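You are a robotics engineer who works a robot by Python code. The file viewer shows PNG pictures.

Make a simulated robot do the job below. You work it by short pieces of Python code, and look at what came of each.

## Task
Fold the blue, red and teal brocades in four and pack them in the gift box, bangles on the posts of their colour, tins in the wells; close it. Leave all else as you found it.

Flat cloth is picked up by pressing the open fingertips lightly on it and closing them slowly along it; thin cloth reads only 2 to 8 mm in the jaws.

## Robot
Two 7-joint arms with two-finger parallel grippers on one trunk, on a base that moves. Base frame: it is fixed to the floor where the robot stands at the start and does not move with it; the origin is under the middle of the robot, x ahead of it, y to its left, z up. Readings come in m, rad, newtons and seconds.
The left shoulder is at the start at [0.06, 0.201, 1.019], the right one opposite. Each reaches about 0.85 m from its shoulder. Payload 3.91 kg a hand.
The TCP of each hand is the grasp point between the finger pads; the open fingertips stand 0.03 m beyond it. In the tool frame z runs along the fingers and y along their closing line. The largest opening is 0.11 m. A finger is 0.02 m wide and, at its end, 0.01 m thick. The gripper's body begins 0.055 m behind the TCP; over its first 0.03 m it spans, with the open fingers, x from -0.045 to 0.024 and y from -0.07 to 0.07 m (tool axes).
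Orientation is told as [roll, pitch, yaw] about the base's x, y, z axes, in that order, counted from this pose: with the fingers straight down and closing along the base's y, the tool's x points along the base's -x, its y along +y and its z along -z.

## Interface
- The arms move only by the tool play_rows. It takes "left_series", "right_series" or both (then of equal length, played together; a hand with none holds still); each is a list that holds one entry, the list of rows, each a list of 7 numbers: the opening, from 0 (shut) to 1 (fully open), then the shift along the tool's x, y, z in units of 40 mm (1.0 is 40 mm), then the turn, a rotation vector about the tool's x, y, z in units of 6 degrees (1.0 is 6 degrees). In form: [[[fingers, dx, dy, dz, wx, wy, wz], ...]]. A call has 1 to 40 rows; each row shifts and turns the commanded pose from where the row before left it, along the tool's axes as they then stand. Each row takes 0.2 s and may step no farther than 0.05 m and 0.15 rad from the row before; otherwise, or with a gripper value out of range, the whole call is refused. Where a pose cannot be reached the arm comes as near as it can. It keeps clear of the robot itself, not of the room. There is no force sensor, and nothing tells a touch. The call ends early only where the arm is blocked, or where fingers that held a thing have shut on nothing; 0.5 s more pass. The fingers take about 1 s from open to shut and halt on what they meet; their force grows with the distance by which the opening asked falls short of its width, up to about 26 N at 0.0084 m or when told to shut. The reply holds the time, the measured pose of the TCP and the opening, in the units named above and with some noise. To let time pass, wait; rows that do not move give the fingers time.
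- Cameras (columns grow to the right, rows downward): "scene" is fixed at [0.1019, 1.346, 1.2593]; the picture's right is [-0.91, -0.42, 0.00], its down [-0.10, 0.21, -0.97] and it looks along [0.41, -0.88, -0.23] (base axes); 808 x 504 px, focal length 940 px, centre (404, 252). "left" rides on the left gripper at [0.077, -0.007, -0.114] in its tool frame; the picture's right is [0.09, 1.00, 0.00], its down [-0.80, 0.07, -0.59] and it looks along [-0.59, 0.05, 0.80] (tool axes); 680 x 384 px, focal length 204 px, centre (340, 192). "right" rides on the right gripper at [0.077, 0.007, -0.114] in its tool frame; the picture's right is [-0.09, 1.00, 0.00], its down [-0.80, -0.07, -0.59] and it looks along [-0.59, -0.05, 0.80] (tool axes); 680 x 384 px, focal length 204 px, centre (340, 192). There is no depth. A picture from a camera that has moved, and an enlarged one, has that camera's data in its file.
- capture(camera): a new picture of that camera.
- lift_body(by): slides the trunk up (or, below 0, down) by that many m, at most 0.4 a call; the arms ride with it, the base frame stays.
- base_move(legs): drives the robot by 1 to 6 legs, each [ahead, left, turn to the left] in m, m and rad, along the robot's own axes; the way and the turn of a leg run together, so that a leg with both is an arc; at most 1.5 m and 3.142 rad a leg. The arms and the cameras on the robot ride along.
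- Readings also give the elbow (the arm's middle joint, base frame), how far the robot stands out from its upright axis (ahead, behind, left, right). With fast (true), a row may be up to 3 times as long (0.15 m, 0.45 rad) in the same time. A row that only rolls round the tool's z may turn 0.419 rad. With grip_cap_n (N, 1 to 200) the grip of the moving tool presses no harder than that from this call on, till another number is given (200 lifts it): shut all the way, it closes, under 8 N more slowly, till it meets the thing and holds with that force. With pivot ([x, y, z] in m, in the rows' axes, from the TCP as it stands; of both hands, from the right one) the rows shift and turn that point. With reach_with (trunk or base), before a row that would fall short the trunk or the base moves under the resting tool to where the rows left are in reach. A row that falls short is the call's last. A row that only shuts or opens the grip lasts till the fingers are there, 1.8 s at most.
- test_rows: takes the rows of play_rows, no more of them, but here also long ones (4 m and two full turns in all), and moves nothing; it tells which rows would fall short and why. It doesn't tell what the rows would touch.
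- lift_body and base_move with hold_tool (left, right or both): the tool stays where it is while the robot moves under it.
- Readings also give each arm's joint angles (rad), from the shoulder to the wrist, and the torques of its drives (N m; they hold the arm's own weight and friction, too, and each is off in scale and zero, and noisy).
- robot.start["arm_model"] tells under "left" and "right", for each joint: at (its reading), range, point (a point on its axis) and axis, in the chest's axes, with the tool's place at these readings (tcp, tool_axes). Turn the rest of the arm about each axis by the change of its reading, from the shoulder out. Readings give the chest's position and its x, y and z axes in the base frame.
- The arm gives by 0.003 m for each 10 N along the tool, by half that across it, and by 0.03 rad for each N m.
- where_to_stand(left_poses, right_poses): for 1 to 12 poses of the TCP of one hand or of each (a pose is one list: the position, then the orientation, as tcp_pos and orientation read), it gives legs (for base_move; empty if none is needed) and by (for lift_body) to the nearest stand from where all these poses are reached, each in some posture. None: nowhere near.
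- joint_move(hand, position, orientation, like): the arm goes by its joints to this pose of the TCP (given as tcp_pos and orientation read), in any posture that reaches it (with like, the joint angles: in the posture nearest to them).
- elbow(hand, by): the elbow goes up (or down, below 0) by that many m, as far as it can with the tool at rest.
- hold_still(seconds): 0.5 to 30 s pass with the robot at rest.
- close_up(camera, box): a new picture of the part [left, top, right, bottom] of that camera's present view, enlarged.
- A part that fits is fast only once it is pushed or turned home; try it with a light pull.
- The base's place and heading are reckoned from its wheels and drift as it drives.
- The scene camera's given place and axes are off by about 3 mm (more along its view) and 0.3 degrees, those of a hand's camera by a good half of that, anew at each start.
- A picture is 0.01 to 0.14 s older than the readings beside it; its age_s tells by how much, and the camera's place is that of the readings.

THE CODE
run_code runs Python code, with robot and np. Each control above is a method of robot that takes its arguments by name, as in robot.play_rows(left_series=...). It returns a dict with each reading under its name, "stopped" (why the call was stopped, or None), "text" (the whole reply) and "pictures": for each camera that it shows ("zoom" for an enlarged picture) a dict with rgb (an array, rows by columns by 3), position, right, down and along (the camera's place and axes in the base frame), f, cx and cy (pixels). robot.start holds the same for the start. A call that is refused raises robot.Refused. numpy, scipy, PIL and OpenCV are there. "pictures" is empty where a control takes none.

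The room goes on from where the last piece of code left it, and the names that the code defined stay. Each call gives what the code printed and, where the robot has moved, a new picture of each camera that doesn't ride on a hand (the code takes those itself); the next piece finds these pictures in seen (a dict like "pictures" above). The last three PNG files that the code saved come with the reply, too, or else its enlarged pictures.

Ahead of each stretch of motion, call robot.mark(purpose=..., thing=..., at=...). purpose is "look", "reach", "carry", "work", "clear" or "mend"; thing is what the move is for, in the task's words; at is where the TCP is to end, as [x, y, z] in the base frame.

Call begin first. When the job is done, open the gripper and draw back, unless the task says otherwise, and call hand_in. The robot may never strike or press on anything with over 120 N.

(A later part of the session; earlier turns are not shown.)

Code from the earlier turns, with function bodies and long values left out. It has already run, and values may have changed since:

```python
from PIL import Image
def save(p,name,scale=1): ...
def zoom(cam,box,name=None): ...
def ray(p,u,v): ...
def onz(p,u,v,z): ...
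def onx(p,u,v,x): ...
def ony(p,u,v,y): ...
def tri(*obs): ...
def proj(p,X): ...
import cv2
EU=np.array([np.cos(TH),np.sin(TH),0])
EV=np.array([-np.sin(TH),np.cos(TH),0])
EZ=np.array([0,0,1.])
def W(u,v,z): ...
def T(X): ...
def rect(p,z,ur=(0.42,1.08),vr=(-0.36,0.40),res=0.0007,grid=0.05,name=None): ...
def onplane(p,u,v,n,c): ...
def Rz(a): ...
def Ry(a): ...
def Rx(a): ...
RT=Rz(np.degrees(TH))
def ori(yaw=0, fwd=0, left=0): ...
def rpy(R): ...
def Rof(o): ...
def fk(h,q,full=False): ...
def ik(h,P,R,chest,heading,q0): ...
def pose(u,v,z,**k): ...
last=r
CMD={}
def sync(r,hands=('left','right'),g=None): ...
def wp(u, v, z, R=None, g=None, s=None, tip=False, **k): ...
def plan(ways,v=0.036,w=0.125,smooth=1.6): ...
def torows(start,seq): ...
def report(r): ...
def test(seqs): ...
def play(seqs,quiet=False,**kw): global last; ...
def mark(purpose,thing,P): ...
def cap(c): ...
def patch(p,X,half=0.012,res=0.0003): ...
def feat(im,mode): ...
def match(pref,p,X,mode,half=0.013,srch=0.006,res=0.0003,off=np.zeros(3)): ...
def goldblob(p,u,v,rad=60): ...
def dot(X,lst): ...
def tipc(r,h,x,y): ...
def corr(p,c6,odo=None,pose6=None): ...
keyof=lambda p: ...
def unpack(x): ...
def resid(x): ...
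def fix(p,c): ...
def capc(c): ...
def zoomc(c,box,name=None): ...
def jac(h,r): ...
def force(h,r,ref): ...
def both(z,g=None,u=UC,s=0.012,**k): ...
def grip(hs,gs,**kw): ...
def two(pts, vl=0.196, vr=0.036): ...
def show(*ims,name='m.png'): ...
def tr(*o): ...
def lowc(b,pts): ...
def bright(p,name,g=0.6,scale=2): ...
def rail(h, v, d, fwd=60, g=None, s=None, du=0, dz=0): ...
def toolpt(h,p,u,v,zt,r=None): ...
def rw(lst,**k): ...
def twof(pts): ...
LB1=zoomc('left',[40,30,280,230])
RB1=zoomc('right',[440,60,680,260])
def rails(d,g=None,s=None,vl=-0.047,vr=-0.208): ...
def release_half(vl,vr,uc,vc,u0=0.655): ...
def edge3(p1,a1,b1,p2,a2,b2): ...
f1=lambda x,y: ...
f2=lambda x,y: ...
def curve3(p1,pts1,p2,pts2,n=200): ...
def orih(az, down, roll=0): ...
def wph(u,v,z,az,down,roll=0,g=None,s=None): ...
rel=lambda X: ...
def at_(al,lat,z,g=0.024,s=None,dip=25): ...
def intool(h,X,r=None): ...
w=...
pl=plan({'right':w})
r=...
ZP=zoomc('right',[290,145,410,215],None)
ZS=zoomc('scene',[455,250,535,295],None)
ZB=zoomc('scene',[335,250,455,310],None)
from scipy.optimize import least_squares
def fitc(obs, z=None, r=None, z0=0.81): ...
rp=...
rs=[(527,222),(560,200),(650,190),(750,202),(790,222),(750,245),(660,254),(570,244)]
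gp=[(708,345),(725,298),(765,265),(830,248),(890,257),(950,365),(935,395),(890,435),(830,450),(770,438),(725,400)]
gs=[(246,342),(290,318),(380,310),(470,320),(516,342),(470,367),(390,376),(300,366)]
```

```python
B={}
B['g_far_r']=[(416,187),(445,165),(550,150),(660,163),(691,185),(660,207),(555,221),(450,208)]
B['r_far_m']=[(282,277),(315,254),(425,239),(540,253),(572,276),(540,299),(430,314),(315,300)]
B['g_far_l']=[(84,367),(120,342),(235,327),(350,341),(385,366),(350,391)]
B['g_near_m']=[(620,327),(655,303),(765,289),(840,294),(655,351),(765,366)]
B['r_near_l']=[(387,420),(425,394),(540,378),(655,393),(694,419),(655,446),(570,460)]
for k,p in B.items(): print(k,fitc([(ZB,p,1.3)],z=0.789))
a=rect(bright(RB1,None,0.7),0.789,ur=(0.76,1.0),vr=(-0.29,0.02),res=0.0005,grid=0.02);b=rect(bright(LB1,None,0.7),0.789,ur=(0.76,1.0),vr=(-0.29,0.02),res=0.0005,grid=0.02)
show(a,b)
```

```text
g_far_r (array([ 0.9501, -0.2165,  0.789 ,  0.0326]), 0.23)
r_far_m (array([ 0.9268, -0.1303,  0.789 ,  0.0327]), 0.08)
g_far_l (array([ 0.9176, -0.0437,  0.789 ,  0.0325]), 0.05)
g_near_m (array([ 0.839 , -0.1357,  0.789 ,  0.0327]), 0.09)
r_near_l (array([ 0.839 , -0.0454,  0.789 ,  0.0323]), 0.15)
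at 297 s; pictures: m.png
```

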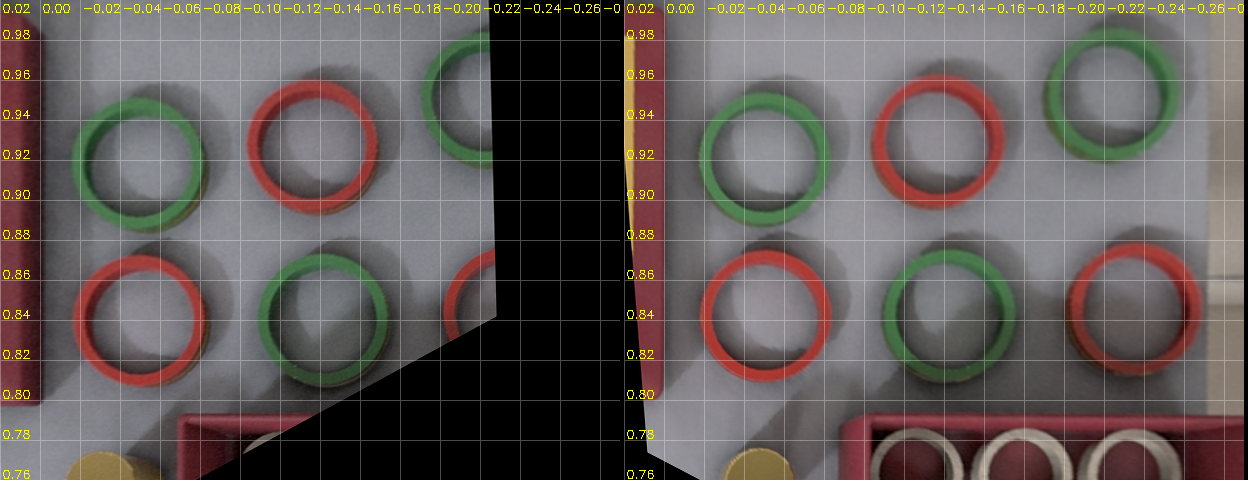

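```python
BG={'r1':(0.845,-0.235),'g1':(0.841,-0.142),'r2':(0.8405,-0.050),'g2':(0.919,-0.049),'r3':(0.9285,-0.1365),'g3':(0.952,-0.224)}
POST={'r':np.array([0.7038,-0.2193]),'g':np.array([0.7045,-0.1358])}
def orit(psi,tau=0):
    # yaw psi, fingers tipped by tau about the closing line, away from the camera
    return RT@Rz(psi)@RT.T@ori(yaw=0,fwd=tau)
def boxof(p,X,m):
    pts=np.array([proj(p,W(X[0]+a,X[1]+b,X[2])) for a in (-m,m) for b in (-m,m)])
    lo=np.maximum(pts.min(0),0);hi=np.minimum(pts.max(0),[p['rgb'].shape[1],p['rgb'].shape[0]])
    return [int(lo[0]),int(lo[1]),int(hi[0]),int(hi[1])]
def rays(p):
    H,Wd=p['rgb'].shape[:2];x,y=np.meshgrid(np.arange(Wd)+0.5,np.arange(H)+0.5)
    d=p['along']+((x-p['cx'])/p['f'])[...,None]*p['right']+((y-p['cy'])/p['f'])[...,None]*p['down']
    return np.stack([d@EU,d@EV,d[...,2]],-1),T(p['position'])
def circ(im,p,u,v,z,r,col=(255,255,0),s=1):
    pts=np.array([proj(p,W(u+r*np.cos(t),v+r*np.sin(t),z))*s-0.5 for t in np.linspace(0,2*np.pi,73)])
    cv2.polylines(im,[(pts*16).astype('int32')],True,col,1,cv2.LINE_AA,4)
def ringfit(p,c0,z0=0.779,h=0.0102,Ro=0.0327,Ri=0.027,name=None,rng=0.008):
    d,o=rays(p);rgb=cv2.GaussianBlur(np.asarray(p['rgb']).astype('float32'),(0,0),1.5)
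    sat=(rgb.max(2)-rgb.min(2))/(rgb.max(2)+8)
    XY=[o[:2]+d[...,:2]*((z-o[2])/d[...,2])[...,None] for z in (z0,z0+h)]
    near=np.abs(np.linalg.norm((XY[0]+XY[1])/2-np.array(c0),axis=-1)-0.03)<0.008+rng
    w=np.clip((sat-0.25)/0.12,-1,1)[near];w=np.where(w<0,w*0.5,w);A,Bq=XY[0][near],XY[1][near];pix=0.0003
    def sc(c):
        ra,rb=np.linalg.norm(A-c,axis=1),np.linalg.norm(Bq-c,axis=1)
        m=np.clip((Ro-np.minimum(ra,rb))/pix+0.5,0,1)*np.clip((np.maximum(ra,rb)-Ri)/pix+0.5,0,1)
        return (m*w).sum()
    c=np.array(c0,float)
    for st,n in ((0.002,int(rng/0.002)),(0.0006,3),(0.0002,3)):
        G=[c+st*np.array([i,j]) for i in range(-n,n+1) for j in range(-n,n+1)];c=G[int(np.argmax([sc(g) for g in G]))]
    if name:
        im=cv2.resize(bright(p,None,0.7)['rgb'],None,fx=1.6,fy=1.6,interpolation=cv2.INTER_CUBIC)
        for rr in (Ro,Ri): circ(im,p,*c,z0+h,rr,s=1.6)
        Image.fromarray(im).save(name)
    return c
def tipnow(h,r=None):
    r=r or last;return T(np.array(r[h+'_tcp_pos'])+0.03*Rof(r[h+'_orientation'])[:,2])
def tipcmd(h): return T(CMD[h]['P']+0.03*CMD[h]['R'][:,2])
def look_ring(c0,name='zr.png',**k):
    p=capc('right');z=zoomc('right',boxof(p,(*c0,0.785),0.042));return ringfit(z,c0,name=name,**k)
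u,v=BG['r1']
pl=plan({'right':[wp(0.76,-0.215,0.885,R=orit(18),tip=True,g=0.076),wp(u-0.005,v,0.85,R=orit(30),tip=True,g=0.076),wp(u,v,0.812,R=orit(30),tip=True,g=0.076,s=0.025)]})
r=test(pl)
if 'every row' in r['text']:
    mark('reach','red bangle',W(u,v,0.812))
    r=play(pl)
    c=look_ring(BG['r1']);print(c,tipnow('right'))
    Rm=capc('right');bright(Rm,'r.png',0.7,2)
```

```text
test: 10 rows; every row is in reach
t 299.3 stopped None
  left tcp [0.7346 0.3091 0.9806] tip [0.7347 0.3091 0.9506] err mm [-0.4 -0.9  0.6] rot [-0.001 -0.004 -0.002] w 0.0554
     q [0.037, 0.529, -0.065, 1.367, -0.335, 1.227, -1.204] tq [-4.73, -11.83, 2.26, -5.22, -0.02, 0.02, -0.01]
  right tcp [ 0.8442 -0.2358  0.8445] tip [ 0.8443 -0.236   0.8145] err mm [-0.8 -0.8  2.5] rot [-0.005  0.    -0.001] w 0.0761
     q [-0.351, 1.26, -1.077, 0.948, 0.689, 1.23, -0.901] tq [-6.68, -18.76, -1.76, -4.64, -0.06, -0.17, -0.16]
  chest [0.207, -0.0229, 1.0185]
[ 0.844 -0.235] [ 0.8443 -0.236   0.8145]
at 299 s; pictures: scene, zr.png, r.png
```

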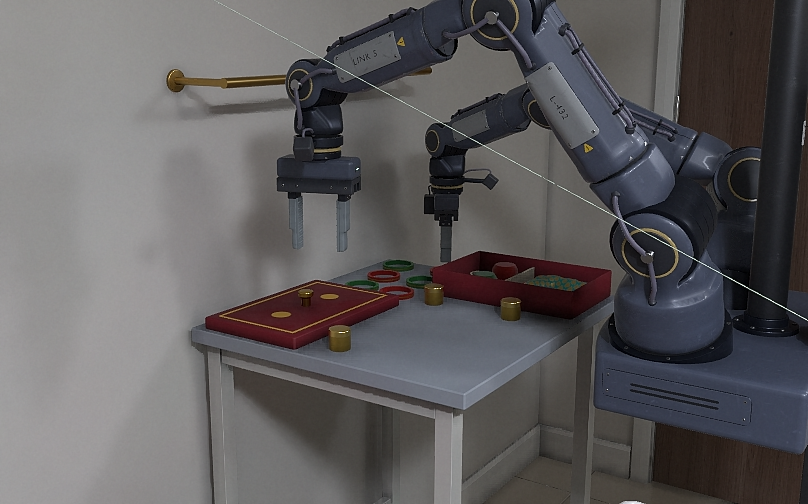

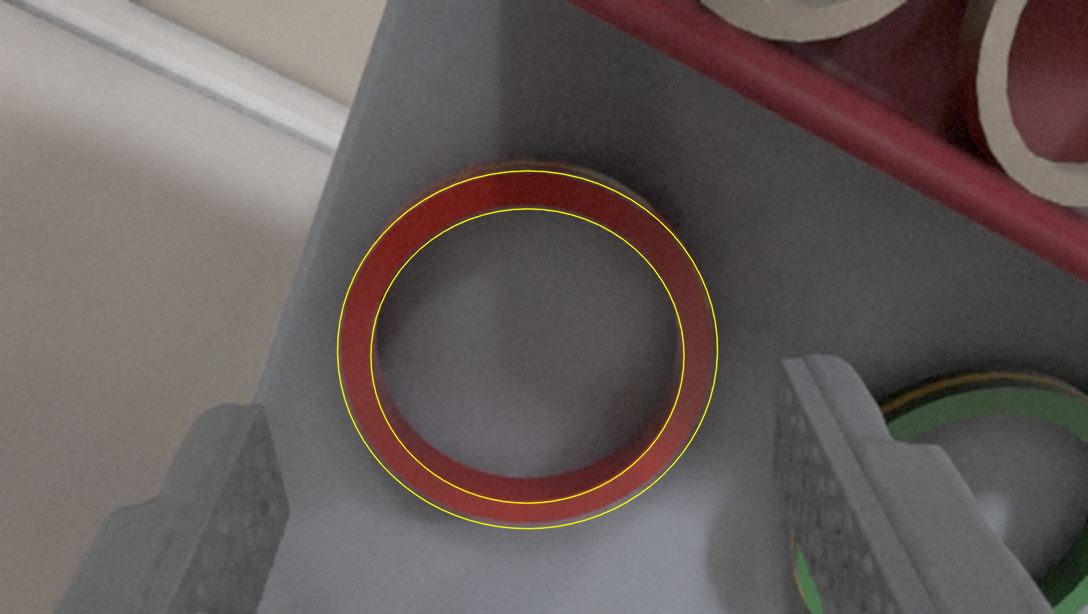

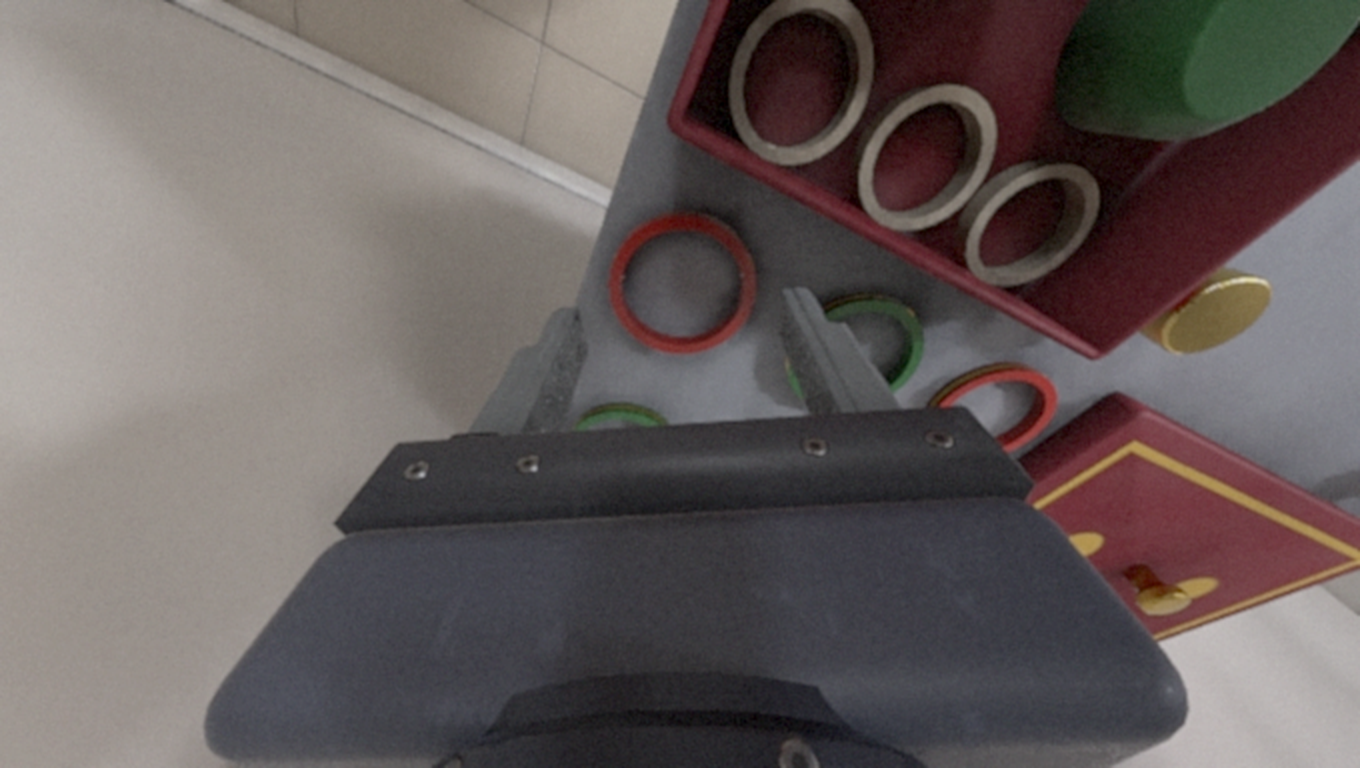

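```python
RW1=Rm;RW1z=zoomc('right',[350,0,570,150],None)
def err(h): return tipnow(h)-tipcmd(h)
def pick_ring(c,R,zt=0.782):
    e=err('right');X=np.array([c[0],c[1],zt])-e
    pl=plan({'right':[wp(X[0],X[1],X[2]+0.012,R=R,tip=True,g=0.076,s=0.02),wp(*X,R=R,tip=True,g=0.076,s=0.01)]})
    pl['right']+=[dict(pl['right'][-1],g=0.05)]
    return play(pl,grip_cap_n=10)
r=pick_ring(c,orit(30))
cg=look_ring(c);off=intool('right',np.r_[cg,0.779]);print(cg,tipnow('right'),off)
```

```text
t 301.6 stopped None
  left tcp [0.7346 0.3091 0.9805] tip [0.7347 0.3091 0.9505] err mm [-0.4 -0.9  0.5] rot [-0.001 -0.004 -0.002] w 0.0554
     q [0.037, 0.529, -0.065, 1.365, -0.335, 1.229, -1.204] tq [-4.86, -12.6, 2.23, -5.22, -0.04, 0.04, -0.03]
  right tcp [ 0.8447 -0.2348  0.8131] tip [ 0.8448 -0.235   0.7831] err mm [-0.1 -0.8  3.6] rot [-0.005 -0.002 -0.001] w 0.064
     q [-0.333, 1.312, -1.073, 0.951, 0.728, 1.185, -0.915] tq [-5.91, -18.36, -2.43, -4.96, -0.13, 0.0, -0.16]
  chest [0.207, -0.0229, 1.0178]
[ 0.844 -0.235] [ 0.8448 -0.235   0.7831] [0.0007 0.0004 0.0341]
at 302 s; pictures: scene, zr.png
```

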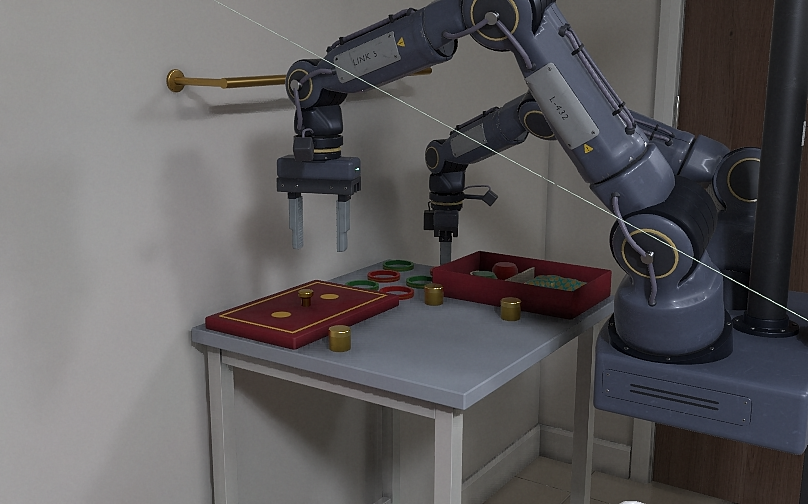

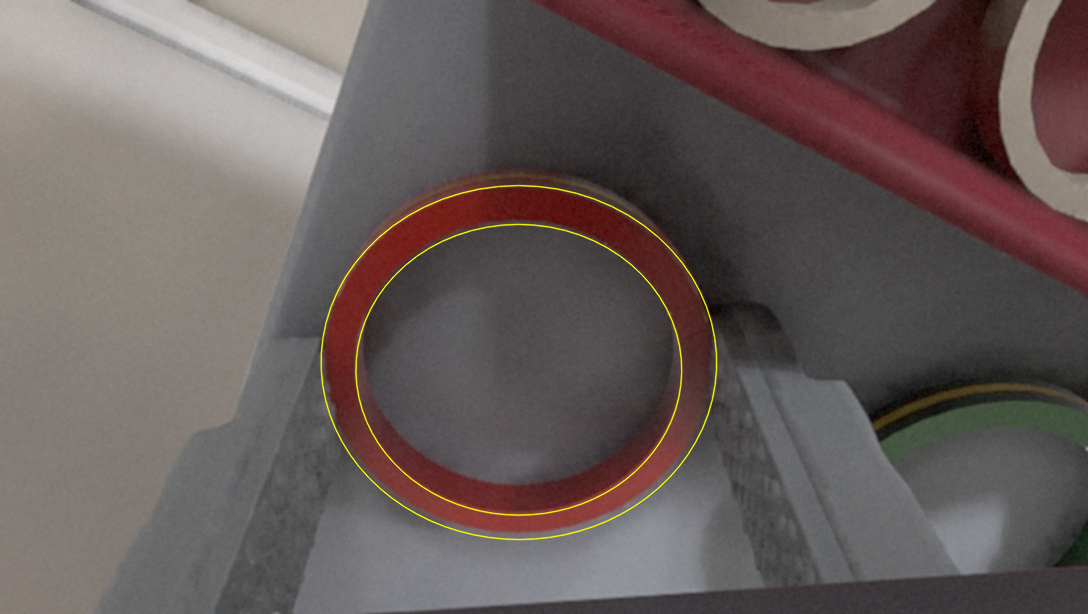

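```python
def carry_ring(col,off,psi,tau=0,zb=0.827,e=np.array([-0.0008,-0.0003,0.0025]),psi0=30):
    t=tipcmd('right');R=orit(psi,tau);o=T(R@(off-np.array([0,0,0.03])))
    X=np.r_[POST[col],zb]-o-e
    d=X-t;d[2]=0;n=d/np.linalg.norm(d)
    w=[wp(t[0],t[1],t[2]+0.02,R=CMD['right']['R'],tip=True,s=0.02),wp(t[0]+0.004*n[0],t[1]+0.004*n[1],0.843,R=orit(psi0+0.15*(psi-psi0),tau),tip=True,s=0.03),
       wp(*(t+0.25*d)[:2],0.853,R=orit(psi0+0.35*(psi-psi0),tau),tip=True),wp(*(t+0.88*d)[:2],0.848,R=orit(psi0+0.92*(psi-psi0),tau),tip=True),wp(*X,R=R,tip=True,s=0.016)]
    return plan({'right':w},w=0.135)
pl=carry_ring('r',off,60);r=test(pl)
if 'every row' in r['text']:
    mark('carry','red bangle: to the red post',W(*POST['r'],0.847))
    r=play(pl)
    p=capc('right');ZR=zoomc('right',boxof(p,(*POST['r'],0.82),0.042));bright(ZR,'zr.png',0.55,1.6)
    ZS=zoomc('scene',[465,235,545,290],None); bright(ZS,'z.png',0.65,1.3)
```

```text
test: 10 rows; every row is in reach
t 304.1 stopped None
  left tcp [0.7346 0.3092 0.9802] tip [0.7347 0.3092 0.9502] err mm [-0.4 -0.8  0.2] rot [-0.001 -0.004 -0.002] w 0.0554
     q [0.038, 0.531, -0.065, 1.365, -0.335, 1.227, -1.204] tq [-4.81, -12.48, 1.95, -4.67, -0.02, -0.03, -0.07]
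  right tcp [ 0.7049 -0.2188  0.8616] tip [ 0.705  -0.219   0.8316] err mm [-0.4 -0.2  3. ] rot [-0.006 -0.001 -0.004] w 0.064
     q [-0.653, 0.951, -1.047, 1.655, 0.562, 0.899, -1.52] tq [-4.53, -12.8, -2.03, -4.69, -0.1, -0.03, -0.15]
  chest [0.2066, -0.0228, 1.0184]
at 304 s; pictures: scene, zr.png, z.png
```

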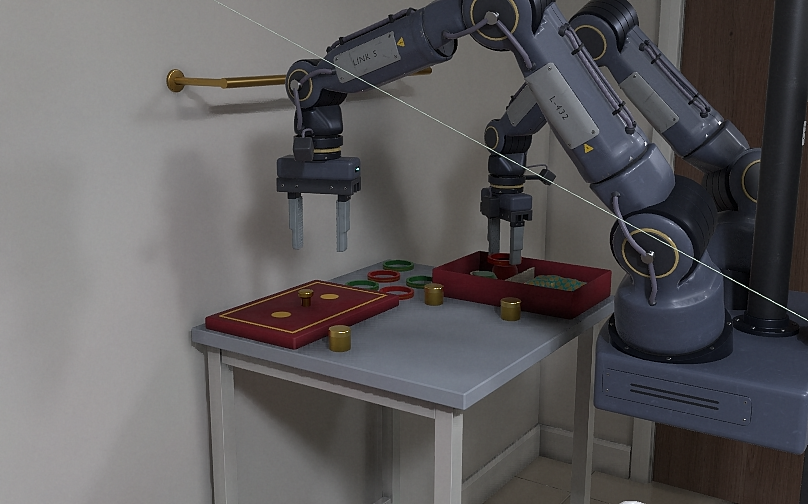

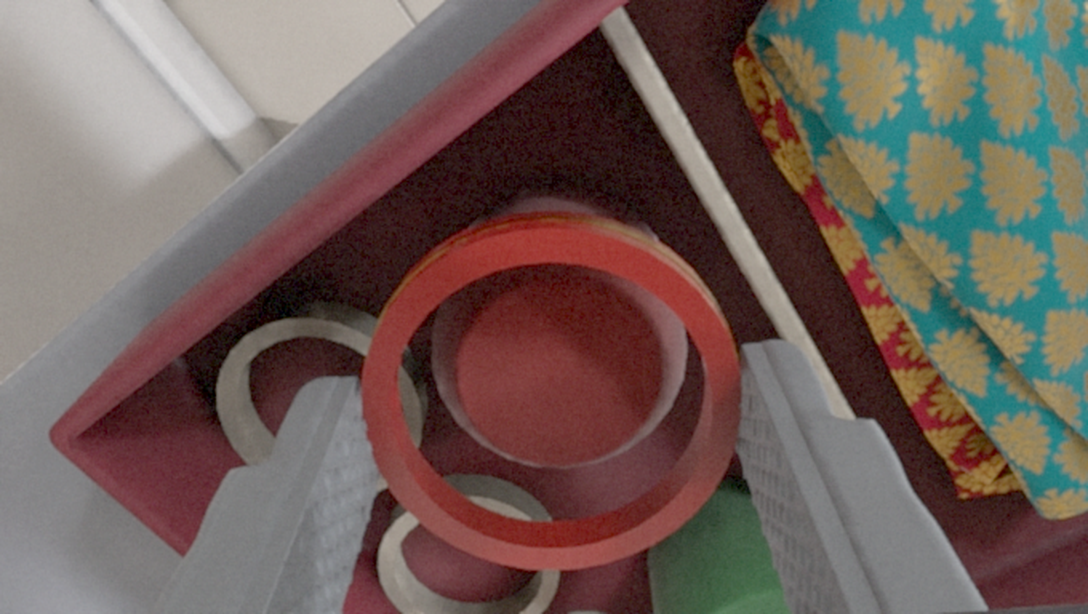

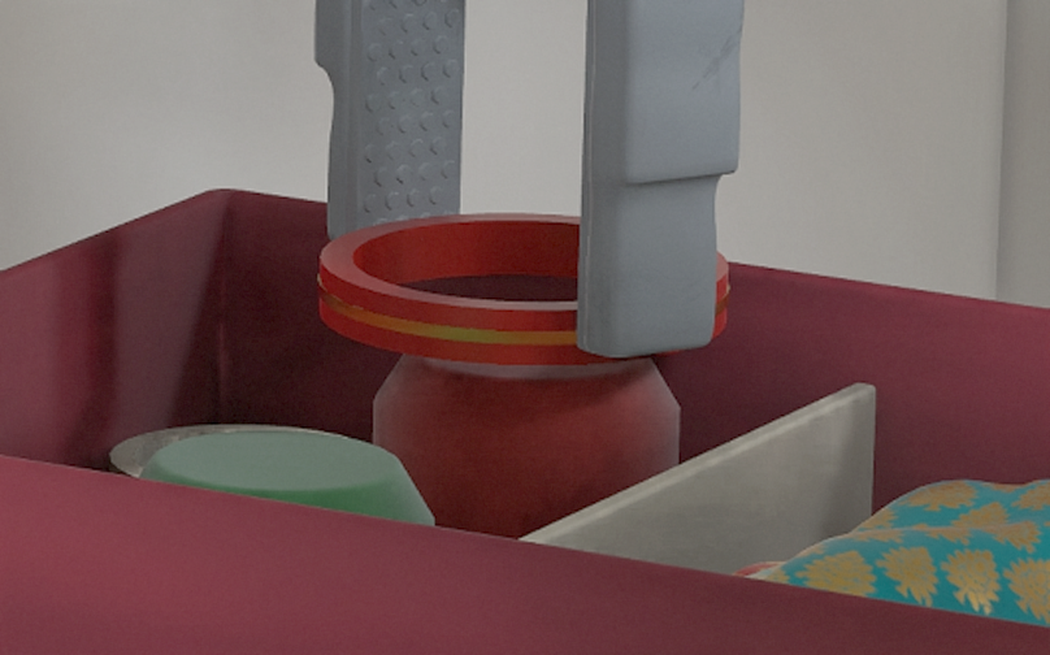

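```python
print('post top',fitc([(ZR,[(455,375),(462,408),(490,442),(555,465),(615,449),(650,412),(662,375),(470,320)],1.6)],z=0.821,r=0.019))
print('post shoulder',fitc([(ZR,[(432,340),(438,385),(686,340),(680,385),(436,310)],1.6)],z=0.812,r=0.0247))
print('ring',fitc([(ZR,[(362,400),(375,465),(420,525),(490,560),(560,570),(640,550),(710,490),(740,410),(540,225),(440,260),(660,252)],1.6),(ZS,[(319,262),(370,228),(500,213),(730,265),(370,291),(500,310)],1.3)],z0=0.837))
print('ring in',fitc([(ZR,[(545,264),(460,290),(640,285),(545,547),(440,505),(670,495)],1.6)],z=0.837))
```

```text
post top (array([ 0.7035, -0.2191,  0.821 ,  0.019 ]), 0.09)
post shoulder (array([ 0.7035, -0.2188,  0.812 ,  0.0247]), 0.27)
ring (array([ 0.7054, -0.2188,  0.8355,  0.0326]), 0.39)
ring in (array([ 0.7047, -0.2195,  0.837 ,  0.0266]), 0.21)
at 304 s; pictures: none, as the robot has not moved
```

```python
POST['r']=np.array([0.7033,-0.219])
def release_and_next(nxt,psi_n,tau_n,psi=60,tau=0,e=np.array([-0.0003,-0.0008,0.0033]),zt=0.7825):
    t=tipcmd('right');R=CMD['right']['R']
    X=np.r_[nxt,zt]-e;d=X-t;d[2]=0
    mix=lambda a:orit(psi+(psi_n-psi)*a,tau+(tau_n-tau)*a)
    w=[wp(t[0],t[1],0.84,R=R,tip=True,g=0.076,s=0.022),wp(*(t+0.3*d)[:2],0.853,R=mix(0.3),tip=True),wp(*(t+0.9*d)[:2],0.845,R=mix(0.92),tip=True),
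       wp(X[0],X[1],0.812,R=mix(1),tip=True,s=0.026),wp(*X,R=mix(1),tip=True,s=0.013)]
    return plan({'right':w},w=0.135)
t=tipcmd('right')
pl=plan({'right':[wp(t[0]-0.001,t[1],t[2]-0.0148,R=CMD['right']['R'],tip=True,s=0.007)]})
r=play(pl,quiet=True);print(tipnow('right'),r['right_gripper_width'])
r=grip(['right'],[0.074],quiet=True)
p=capc('right');ZR=zoomc('right',boxof(p,(*POST['r'],0.81),0.042));bright(ZR,'zr.png',0.55,1.6)
pl=release_and_next(BG['g1'],38,0);r=test(pl)
```

```text
[ 0.704  -0.2193  0.8168] 0.064
test: 11 rows; every row is in reach
at 306 s; pictures: scene, zr.png
```

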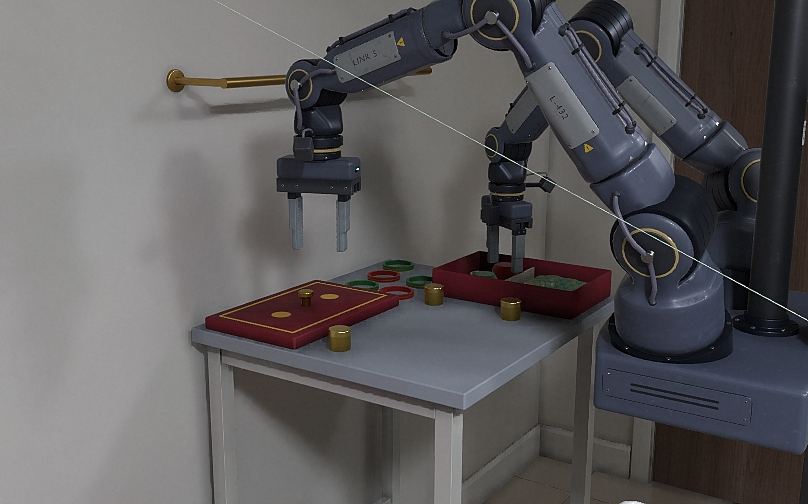

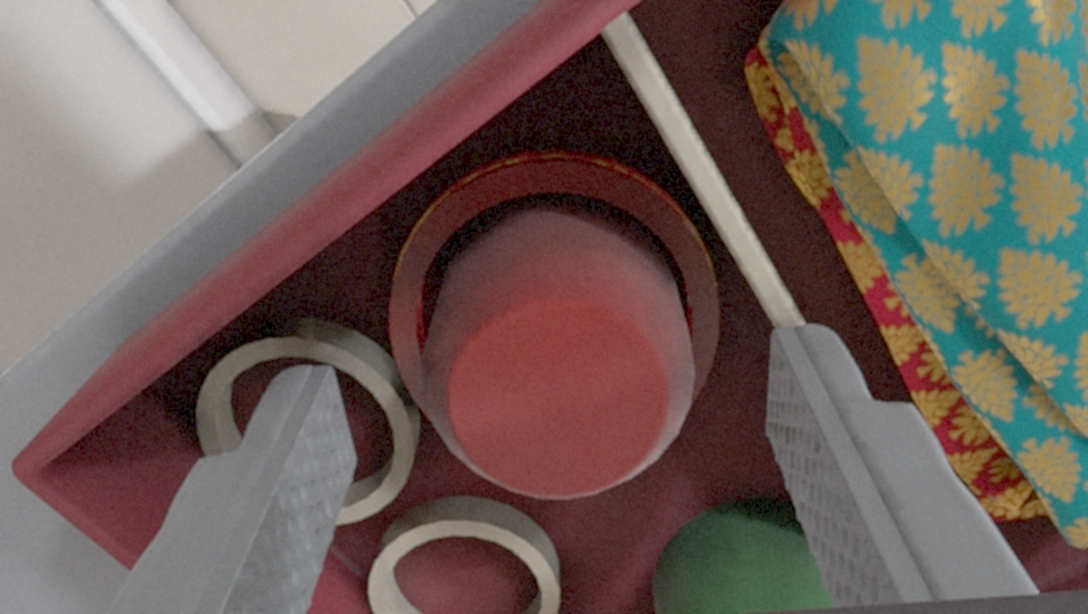

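```python
print(fitc([(ZR,[(388,305),(392,345),(410,240),(470,183),(550,157),(640,177),(700,236),(720,300),(712,360)],1.6)],r=0.0325,z0=0.793))
RW2z=zoomc('right',[270,130,370,215],None)
mark('reach','green bangle',W(*BG['g1'],0.8125))
r=play(pl,quiet=True)
c=look_ring(BG['g1']);print(c,tipnow('right'),intool('right',np.r_[c,0.779]))
```

```text
(array([ 0.7036, -0.2196,  0.7914,  0.0325]), 0.26)
[ 0.8406 -0.1416] [ 0.8414 -0.1418  0.7821] [0.0005 0.0006 0.0331]
at 309 s; pictures: scene, zr.png
```

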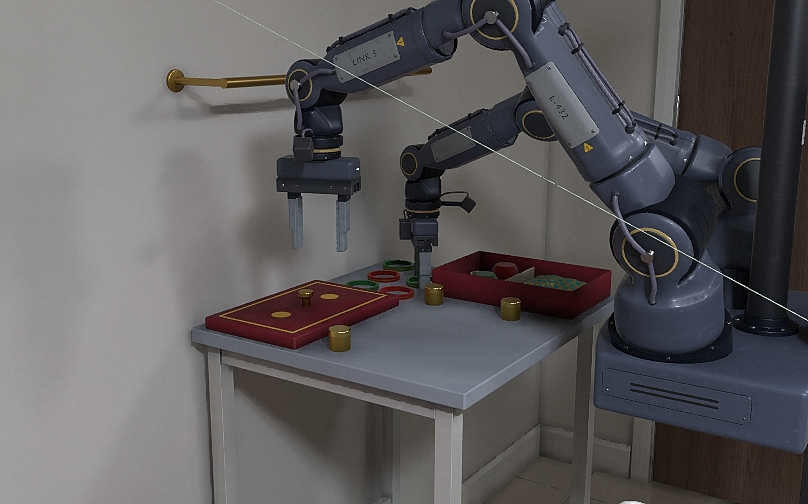

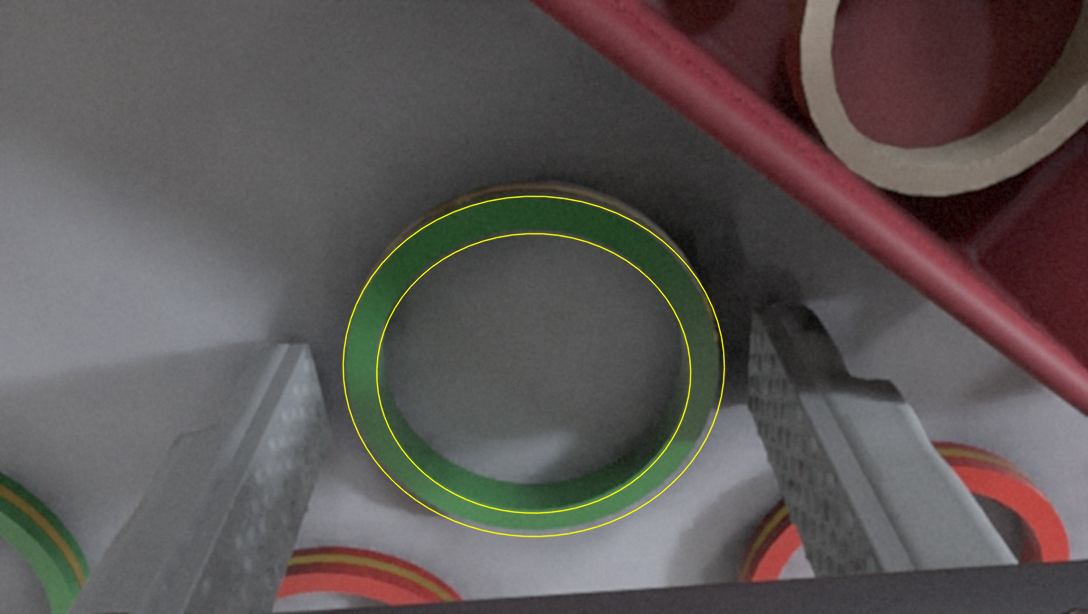

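```python
r=grip(['right'],[0.05],quiet=True,grip_cap_n=10);print(r['right_gripper_width'])
cg=look_ring(c,name=None);off=intool('right',np.r_[cg,0.779]);print(off)
POST['g']=np.array([0.7042,-0.1356])
E_POST=np.array([0.0,-0.0003,0.003])
pl=carry_ring('g',off,60,psi0=38,e=E_POST);r=test(pl)
if 'every row' in r['text'] and 0.06<last['right_gripper_width']<0.068:
    mark('carry','green bangle: to the green post',W(*POST['g'],0.847))
    r=play(pl)
    p=capc('right');ZR=zoomc('right',boxof(p,(*POST['g'],0.82),0.042));bright(ZR,'zr.png',0.55,1.6)
    ZS=zoomc('scene',[445,245,525,300],None); bright(ZS,'z.png',0.65,1.3)
```

```text
0.0644
[0.0002 0.0003 0.0337]
test: 9 rows; every row is in reach
t 312.3 stopped None
  left tcp [0.7345 0.3094 0.9802] tip [0.7347 0.3094 0.9502] err mm [-0.5 -0.6  0.2] rot [-0.001 -0.004 -0.002] w 0.0554
     q [0.038, 0.531, -0.065, 1.365, -0.335, 1.227, -1.204] tq [-4.83, -12.6, 1.88, -4.52, -0.07, -0.03, -0.01]
  right tcp [ 0.7041 -0.1358  0.8603] tip [ 0.7043 -0.136   0.8303] err mm [-0.5 -0.5  2.6] rot [-0.006 -0.007 -0.005] w 0.0644
     q [-0.817, 1.033, -1.037, 1.649, 0.62, 0.916, -1.37] tq [-3.62, -12.56, -1.7, -4.44, -0.03, 0.02, -0.13]
  chest [0.2066, -0.0226, 1.0185]
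at 312 s; pictures: scene, zr.png, z.png
```

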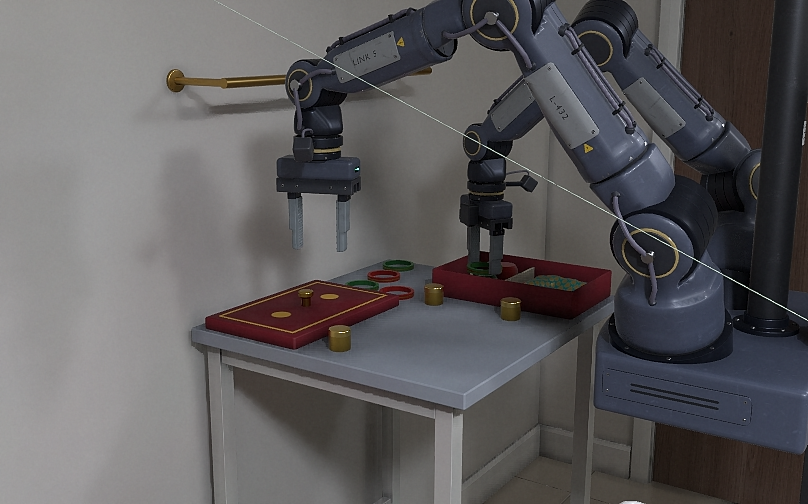

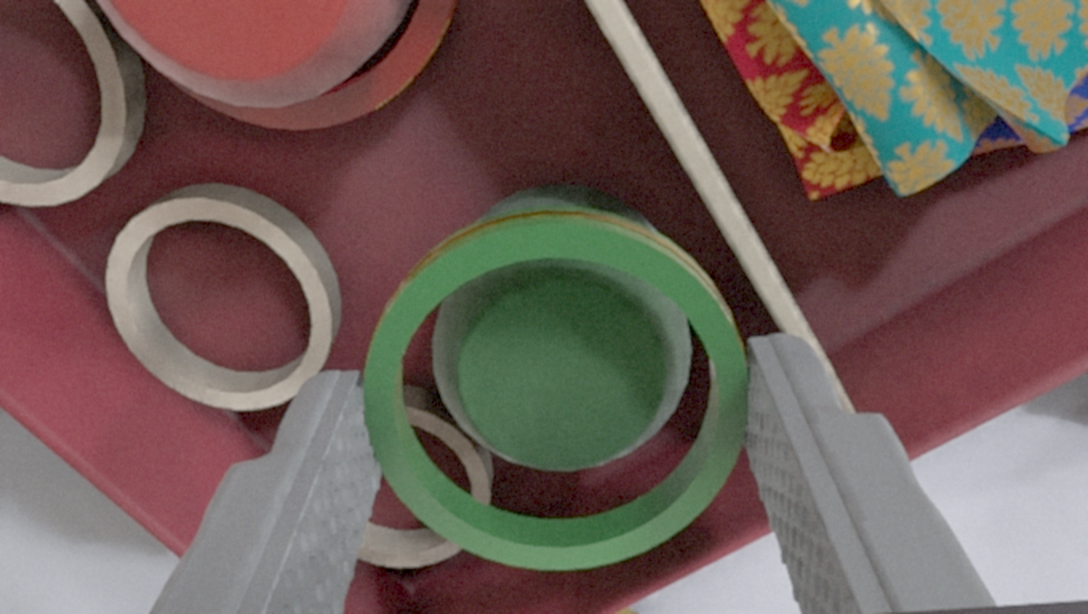

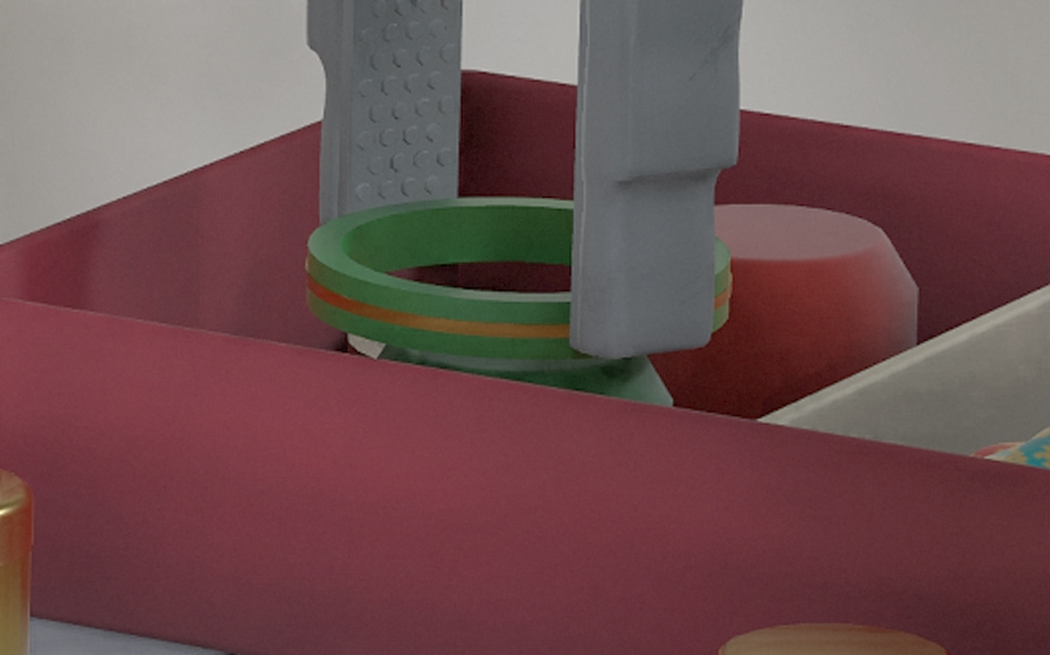

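```python
print('post top',fitc([(ZR,[(456,375),(465,412),(492,446),(560,470),(618,453),(652,415),(665,375),(470,320),(560,267)],1.6)],z=0.821,r=0.019))
RW3z=ZR
t=tipcmd('right')
pl=plan({'right':[wp(t[0],t[1],t[2]-0.0138,R=CMD['right']['R'],tip=True,s=0.007)]})
pl['right']+=[dict(pl['right'][-1],g=0.074)]
r=play(pl,quiet=True);print(tipnow('right'),r['right_gripper_width'])
p=capc('right');ZR=zoomc('right',boxof(p,(*POST['g'],0.81),0.042));bright(ZR,'zp.png',0.55,1.6)
pl=release_and_next(BG['r2'],52,0);r=test(pl)
if 'every row' in r['text']:
    mark('reach','red bangle',W(*BG['r2'],0.8125))
    r=play(pl,quiet=True)
    c=look_ring(BG['r2']);print(c,tipnow('right'),intool('right',np.r_[c,0.779]))
```

```text
post top (array([ 0.7038, -0.1356,  0.821 ,  0.019 ]), 0.46)
[ 0.7044 -0.1356  0.8172] 0.0744
test: 11 rows; every row is in reach
[ 0.8403 -0.0494] [ 0.8408 -0.0498  0.7827] [0.     0.0006 0.0337]
at 316 s; pictures: scene, zp.png, zr.png
```

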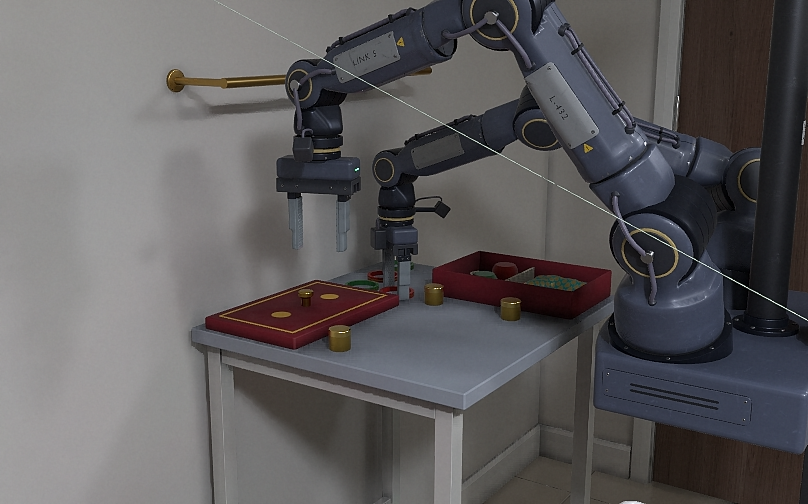

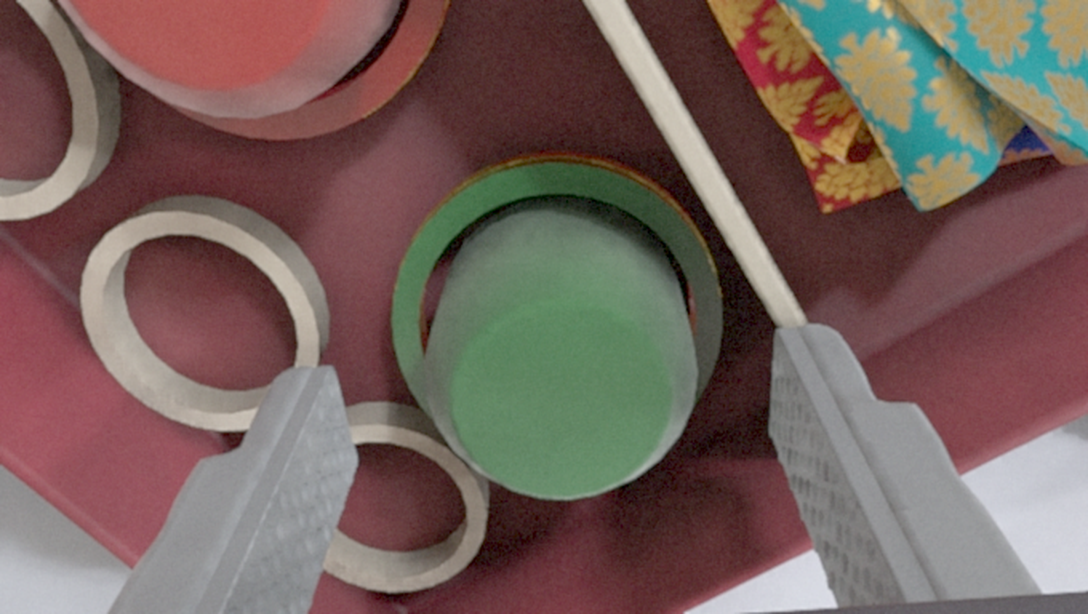

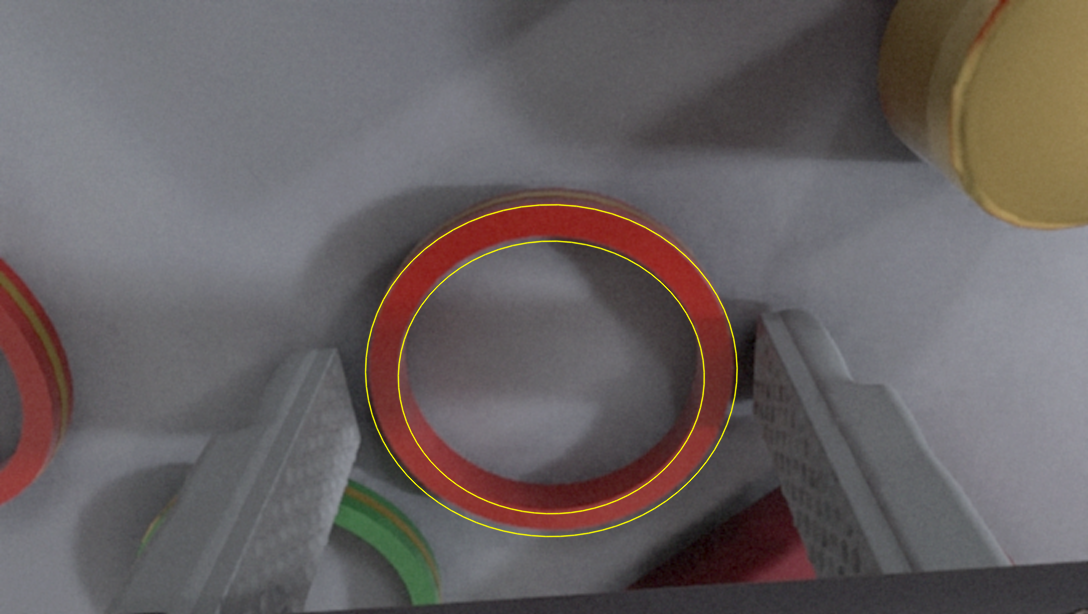

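```python
POST['g']=np.array([0.7038,-0.1356]);E_POST=np.array([0.0,-0.0003,0.003])
def ring_to_post(col,c,psi0,tau=0,psi=60,zb=0.8135):
    r=grip(['right'],[0.05],quiet=True,grip_cap_n=10);wd=r['right_gripper_width']
    cg=look_ring(c,name=None);off=intool('right',np.r_[cg,0.779]);print('width',wd,'off',off)
    if not 0.06<wd<0.068: return None
    t=tipcmd('right');R=orit(psi,tau);o=T(R@(off-np.array([0,0,0.03])))
    X=np.r_[POST[col],zb]-o-E_POST
    d=X-t;d[2]=0;n=d/np.linalg.norm(d);mix=lambda a:orit(psi0+a*(psi-psi0),tau)
    w=[wp(t[0],t[1],t[2]+0.02,R=mix(0),tip=True,s=0.02),wp(t[0]+0.004*n[0],t[1]+0.004*n[1],0.843,R=mix(0.15),tip=True,s=0.03),
       wp(*(t+0.25*d)[:2],0.853,R=mix(0.35),tip=True),wp(*(t+0.9*d)[:2],0.848,R=mix(0.95),tip=True),wp(X[0],X[1],X[2]+0.019,R=R,tip=True,s=0.014),wp(*X,R=R,tip=True,s=0.0065)]
    pl=plan({'right':w},w=0.135);r=test(pl)
    if 'every row' not in r['text']: return None
    mark('carry',{'r':'red','g':'green'}[col]+' bangle: onto the post of its colour',pl['right'][-1]['P'])
    r=play(pl,quiet=True);print('ring at',T(np.array(r['right_tcp_pos'])+Rof(r['right_orientation'])@off).round(4),'post',POST[col],r['right_gripper_width'])
    if r['stopped']: return None
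    r=grip(['right'],[0.074],quiet=True)
    p=capc('right');ZR=zoomc('right',boxof(p,(*POST[col],0.81),0.042));bright(ZR,'zp.png',0.55,1.6)
    return ZR
ZR=ring_to_post('r',c,52)
for k,ps in (('g2',45),('r3',45),('g3',30)):
    for ta in (6,10,14,18):
        pl=release_and_next(BG[k],ps,ta);print(k,ta,end=' ');r=robot.test_rows(right_series=[torows(CMD['right'],pl['right'])]);print(r['text'][:150])
```

```text
width 0.0643 off [-0.0004  0.0001  0.0339]
test: 15 rows; every row is in reach
ring at [ 0.7027 -0.2198  0.8135] post [ 0.7033 -0.219 ] 0.0643
g2 6 every row is in reach
g2 10 every row is in reach
g2 14 every row is in reach
g2 18 every row is in reach
r3 6 every row is in reach
r3 10 every row is in reach
r3 14 every row is in reach
r3 18 every row is in reach
g3 6 right hand would fall short: row 10, 11 (row 10: joint 4 at its end (1 is at the shoulder); short by 0.013 m and 0.017 rad; no clear posture reaches t
g3 10 every row is in reach
g3 14 every row is in reach
g3 18 every row is in reach
at 323 s; pictures: scene, zp.png
```

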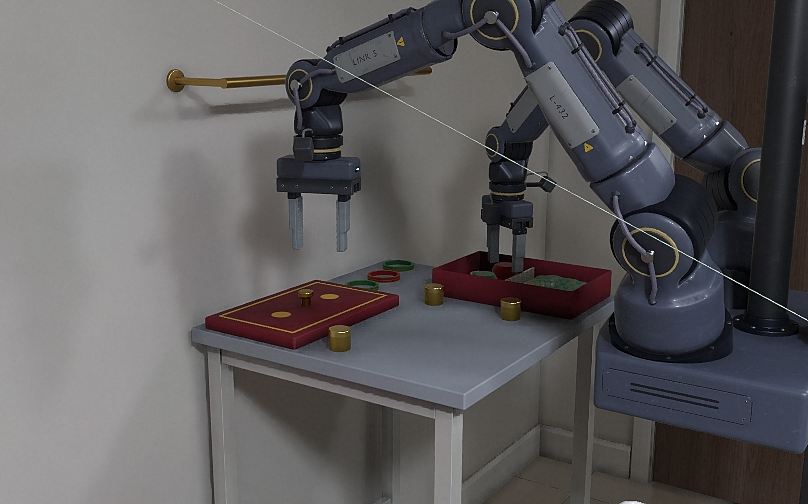

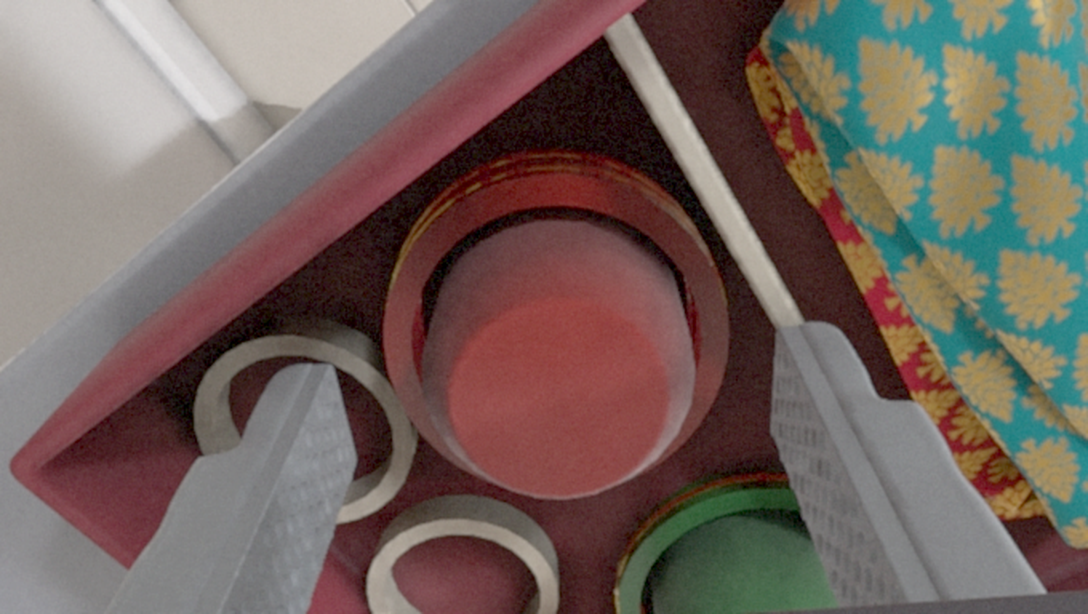

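```python
def go_ring(k,ps,ta,psi=60,tau=0,zt=0.783):
    nx=np.array(BG[k])+0.002*np.array([np.cos(np.radians(ps)),np.sin(np.radians(ps))])*(ta>0)
    pl=release_and_next(nx,ps,ta,psi=psi,tau=tau,zt=zt);r=test(pl)
    if 'every row' not in r['text']: return None
    mark('reach',{'r':'red','g':'green'}[k[0]]+' bangle',pl['right'][-1]['P'])
    r=play(pl,quiet=True)
    c=look_ring(BG[k]);print(c,tipnow('right'),err('right'),intool('right',np.r_[c,0.779]),np.round(r['right_joint angles'],2),r['chest position'])
    return c
c=go_ring('g2',50,10)
```

```text
test: 14 rows; every row is in reach
[ 0.9194 -0.0486] [ 0.9209 -0.0475  0.7833] [ 0.0003 -0.0008  0.0036] [0.0025 0.0005 0.034 ] [-0.33  1.52 -0.92  0.4   0.71  1.27 -0.84] [0.207, -0.0226, 1.0189]
at 326 s; pictures: scene, zr.png
```

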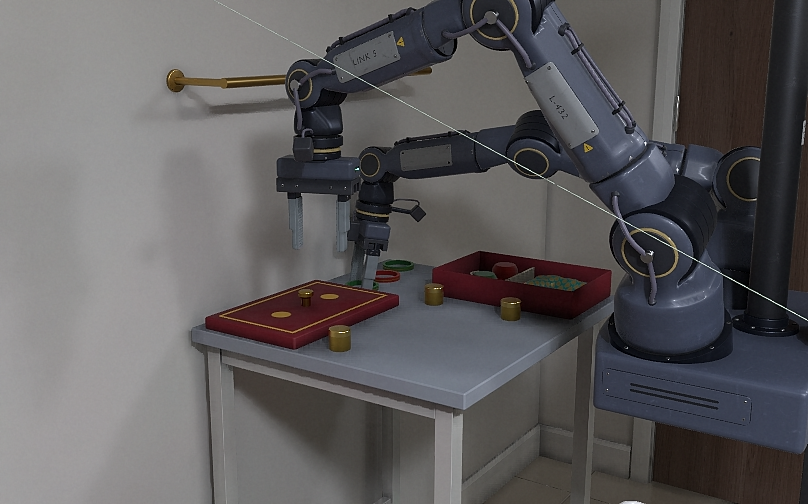

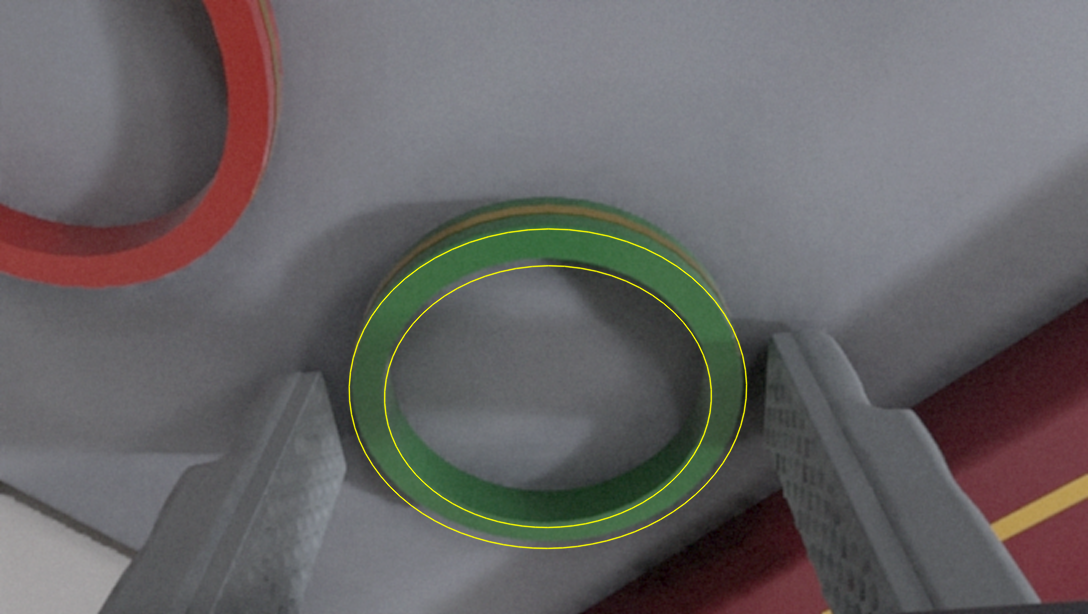

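```python
ZR=ring_to_post('g',c,50,tau=10)
if ZR is not None:
    c=go_ring('r3',50,10,tau=10)
```

```text
width 0.0647 off [0.0026 0.0002 0.0338]
test: 15 rows; every row is in reach
ring at [ 0.7036 -0.1363  0.813 ] post [ 0.7038 -0.1356] 0.0646
test: 13 rows; every row is in reach
[ 0.9283 -0.1363] [ 0.9305 -0.1359  0.7835] [ 0.0004 -0.0017  0.0038] [0.0025 0.0014 0.0341] [-0.2   1.47 -0.93  0.41  0.74  1.28 -0.98] [0.207, -0.0229, 1.0191]
at 334 s; pictures: scene, zp.png, zr.png
```

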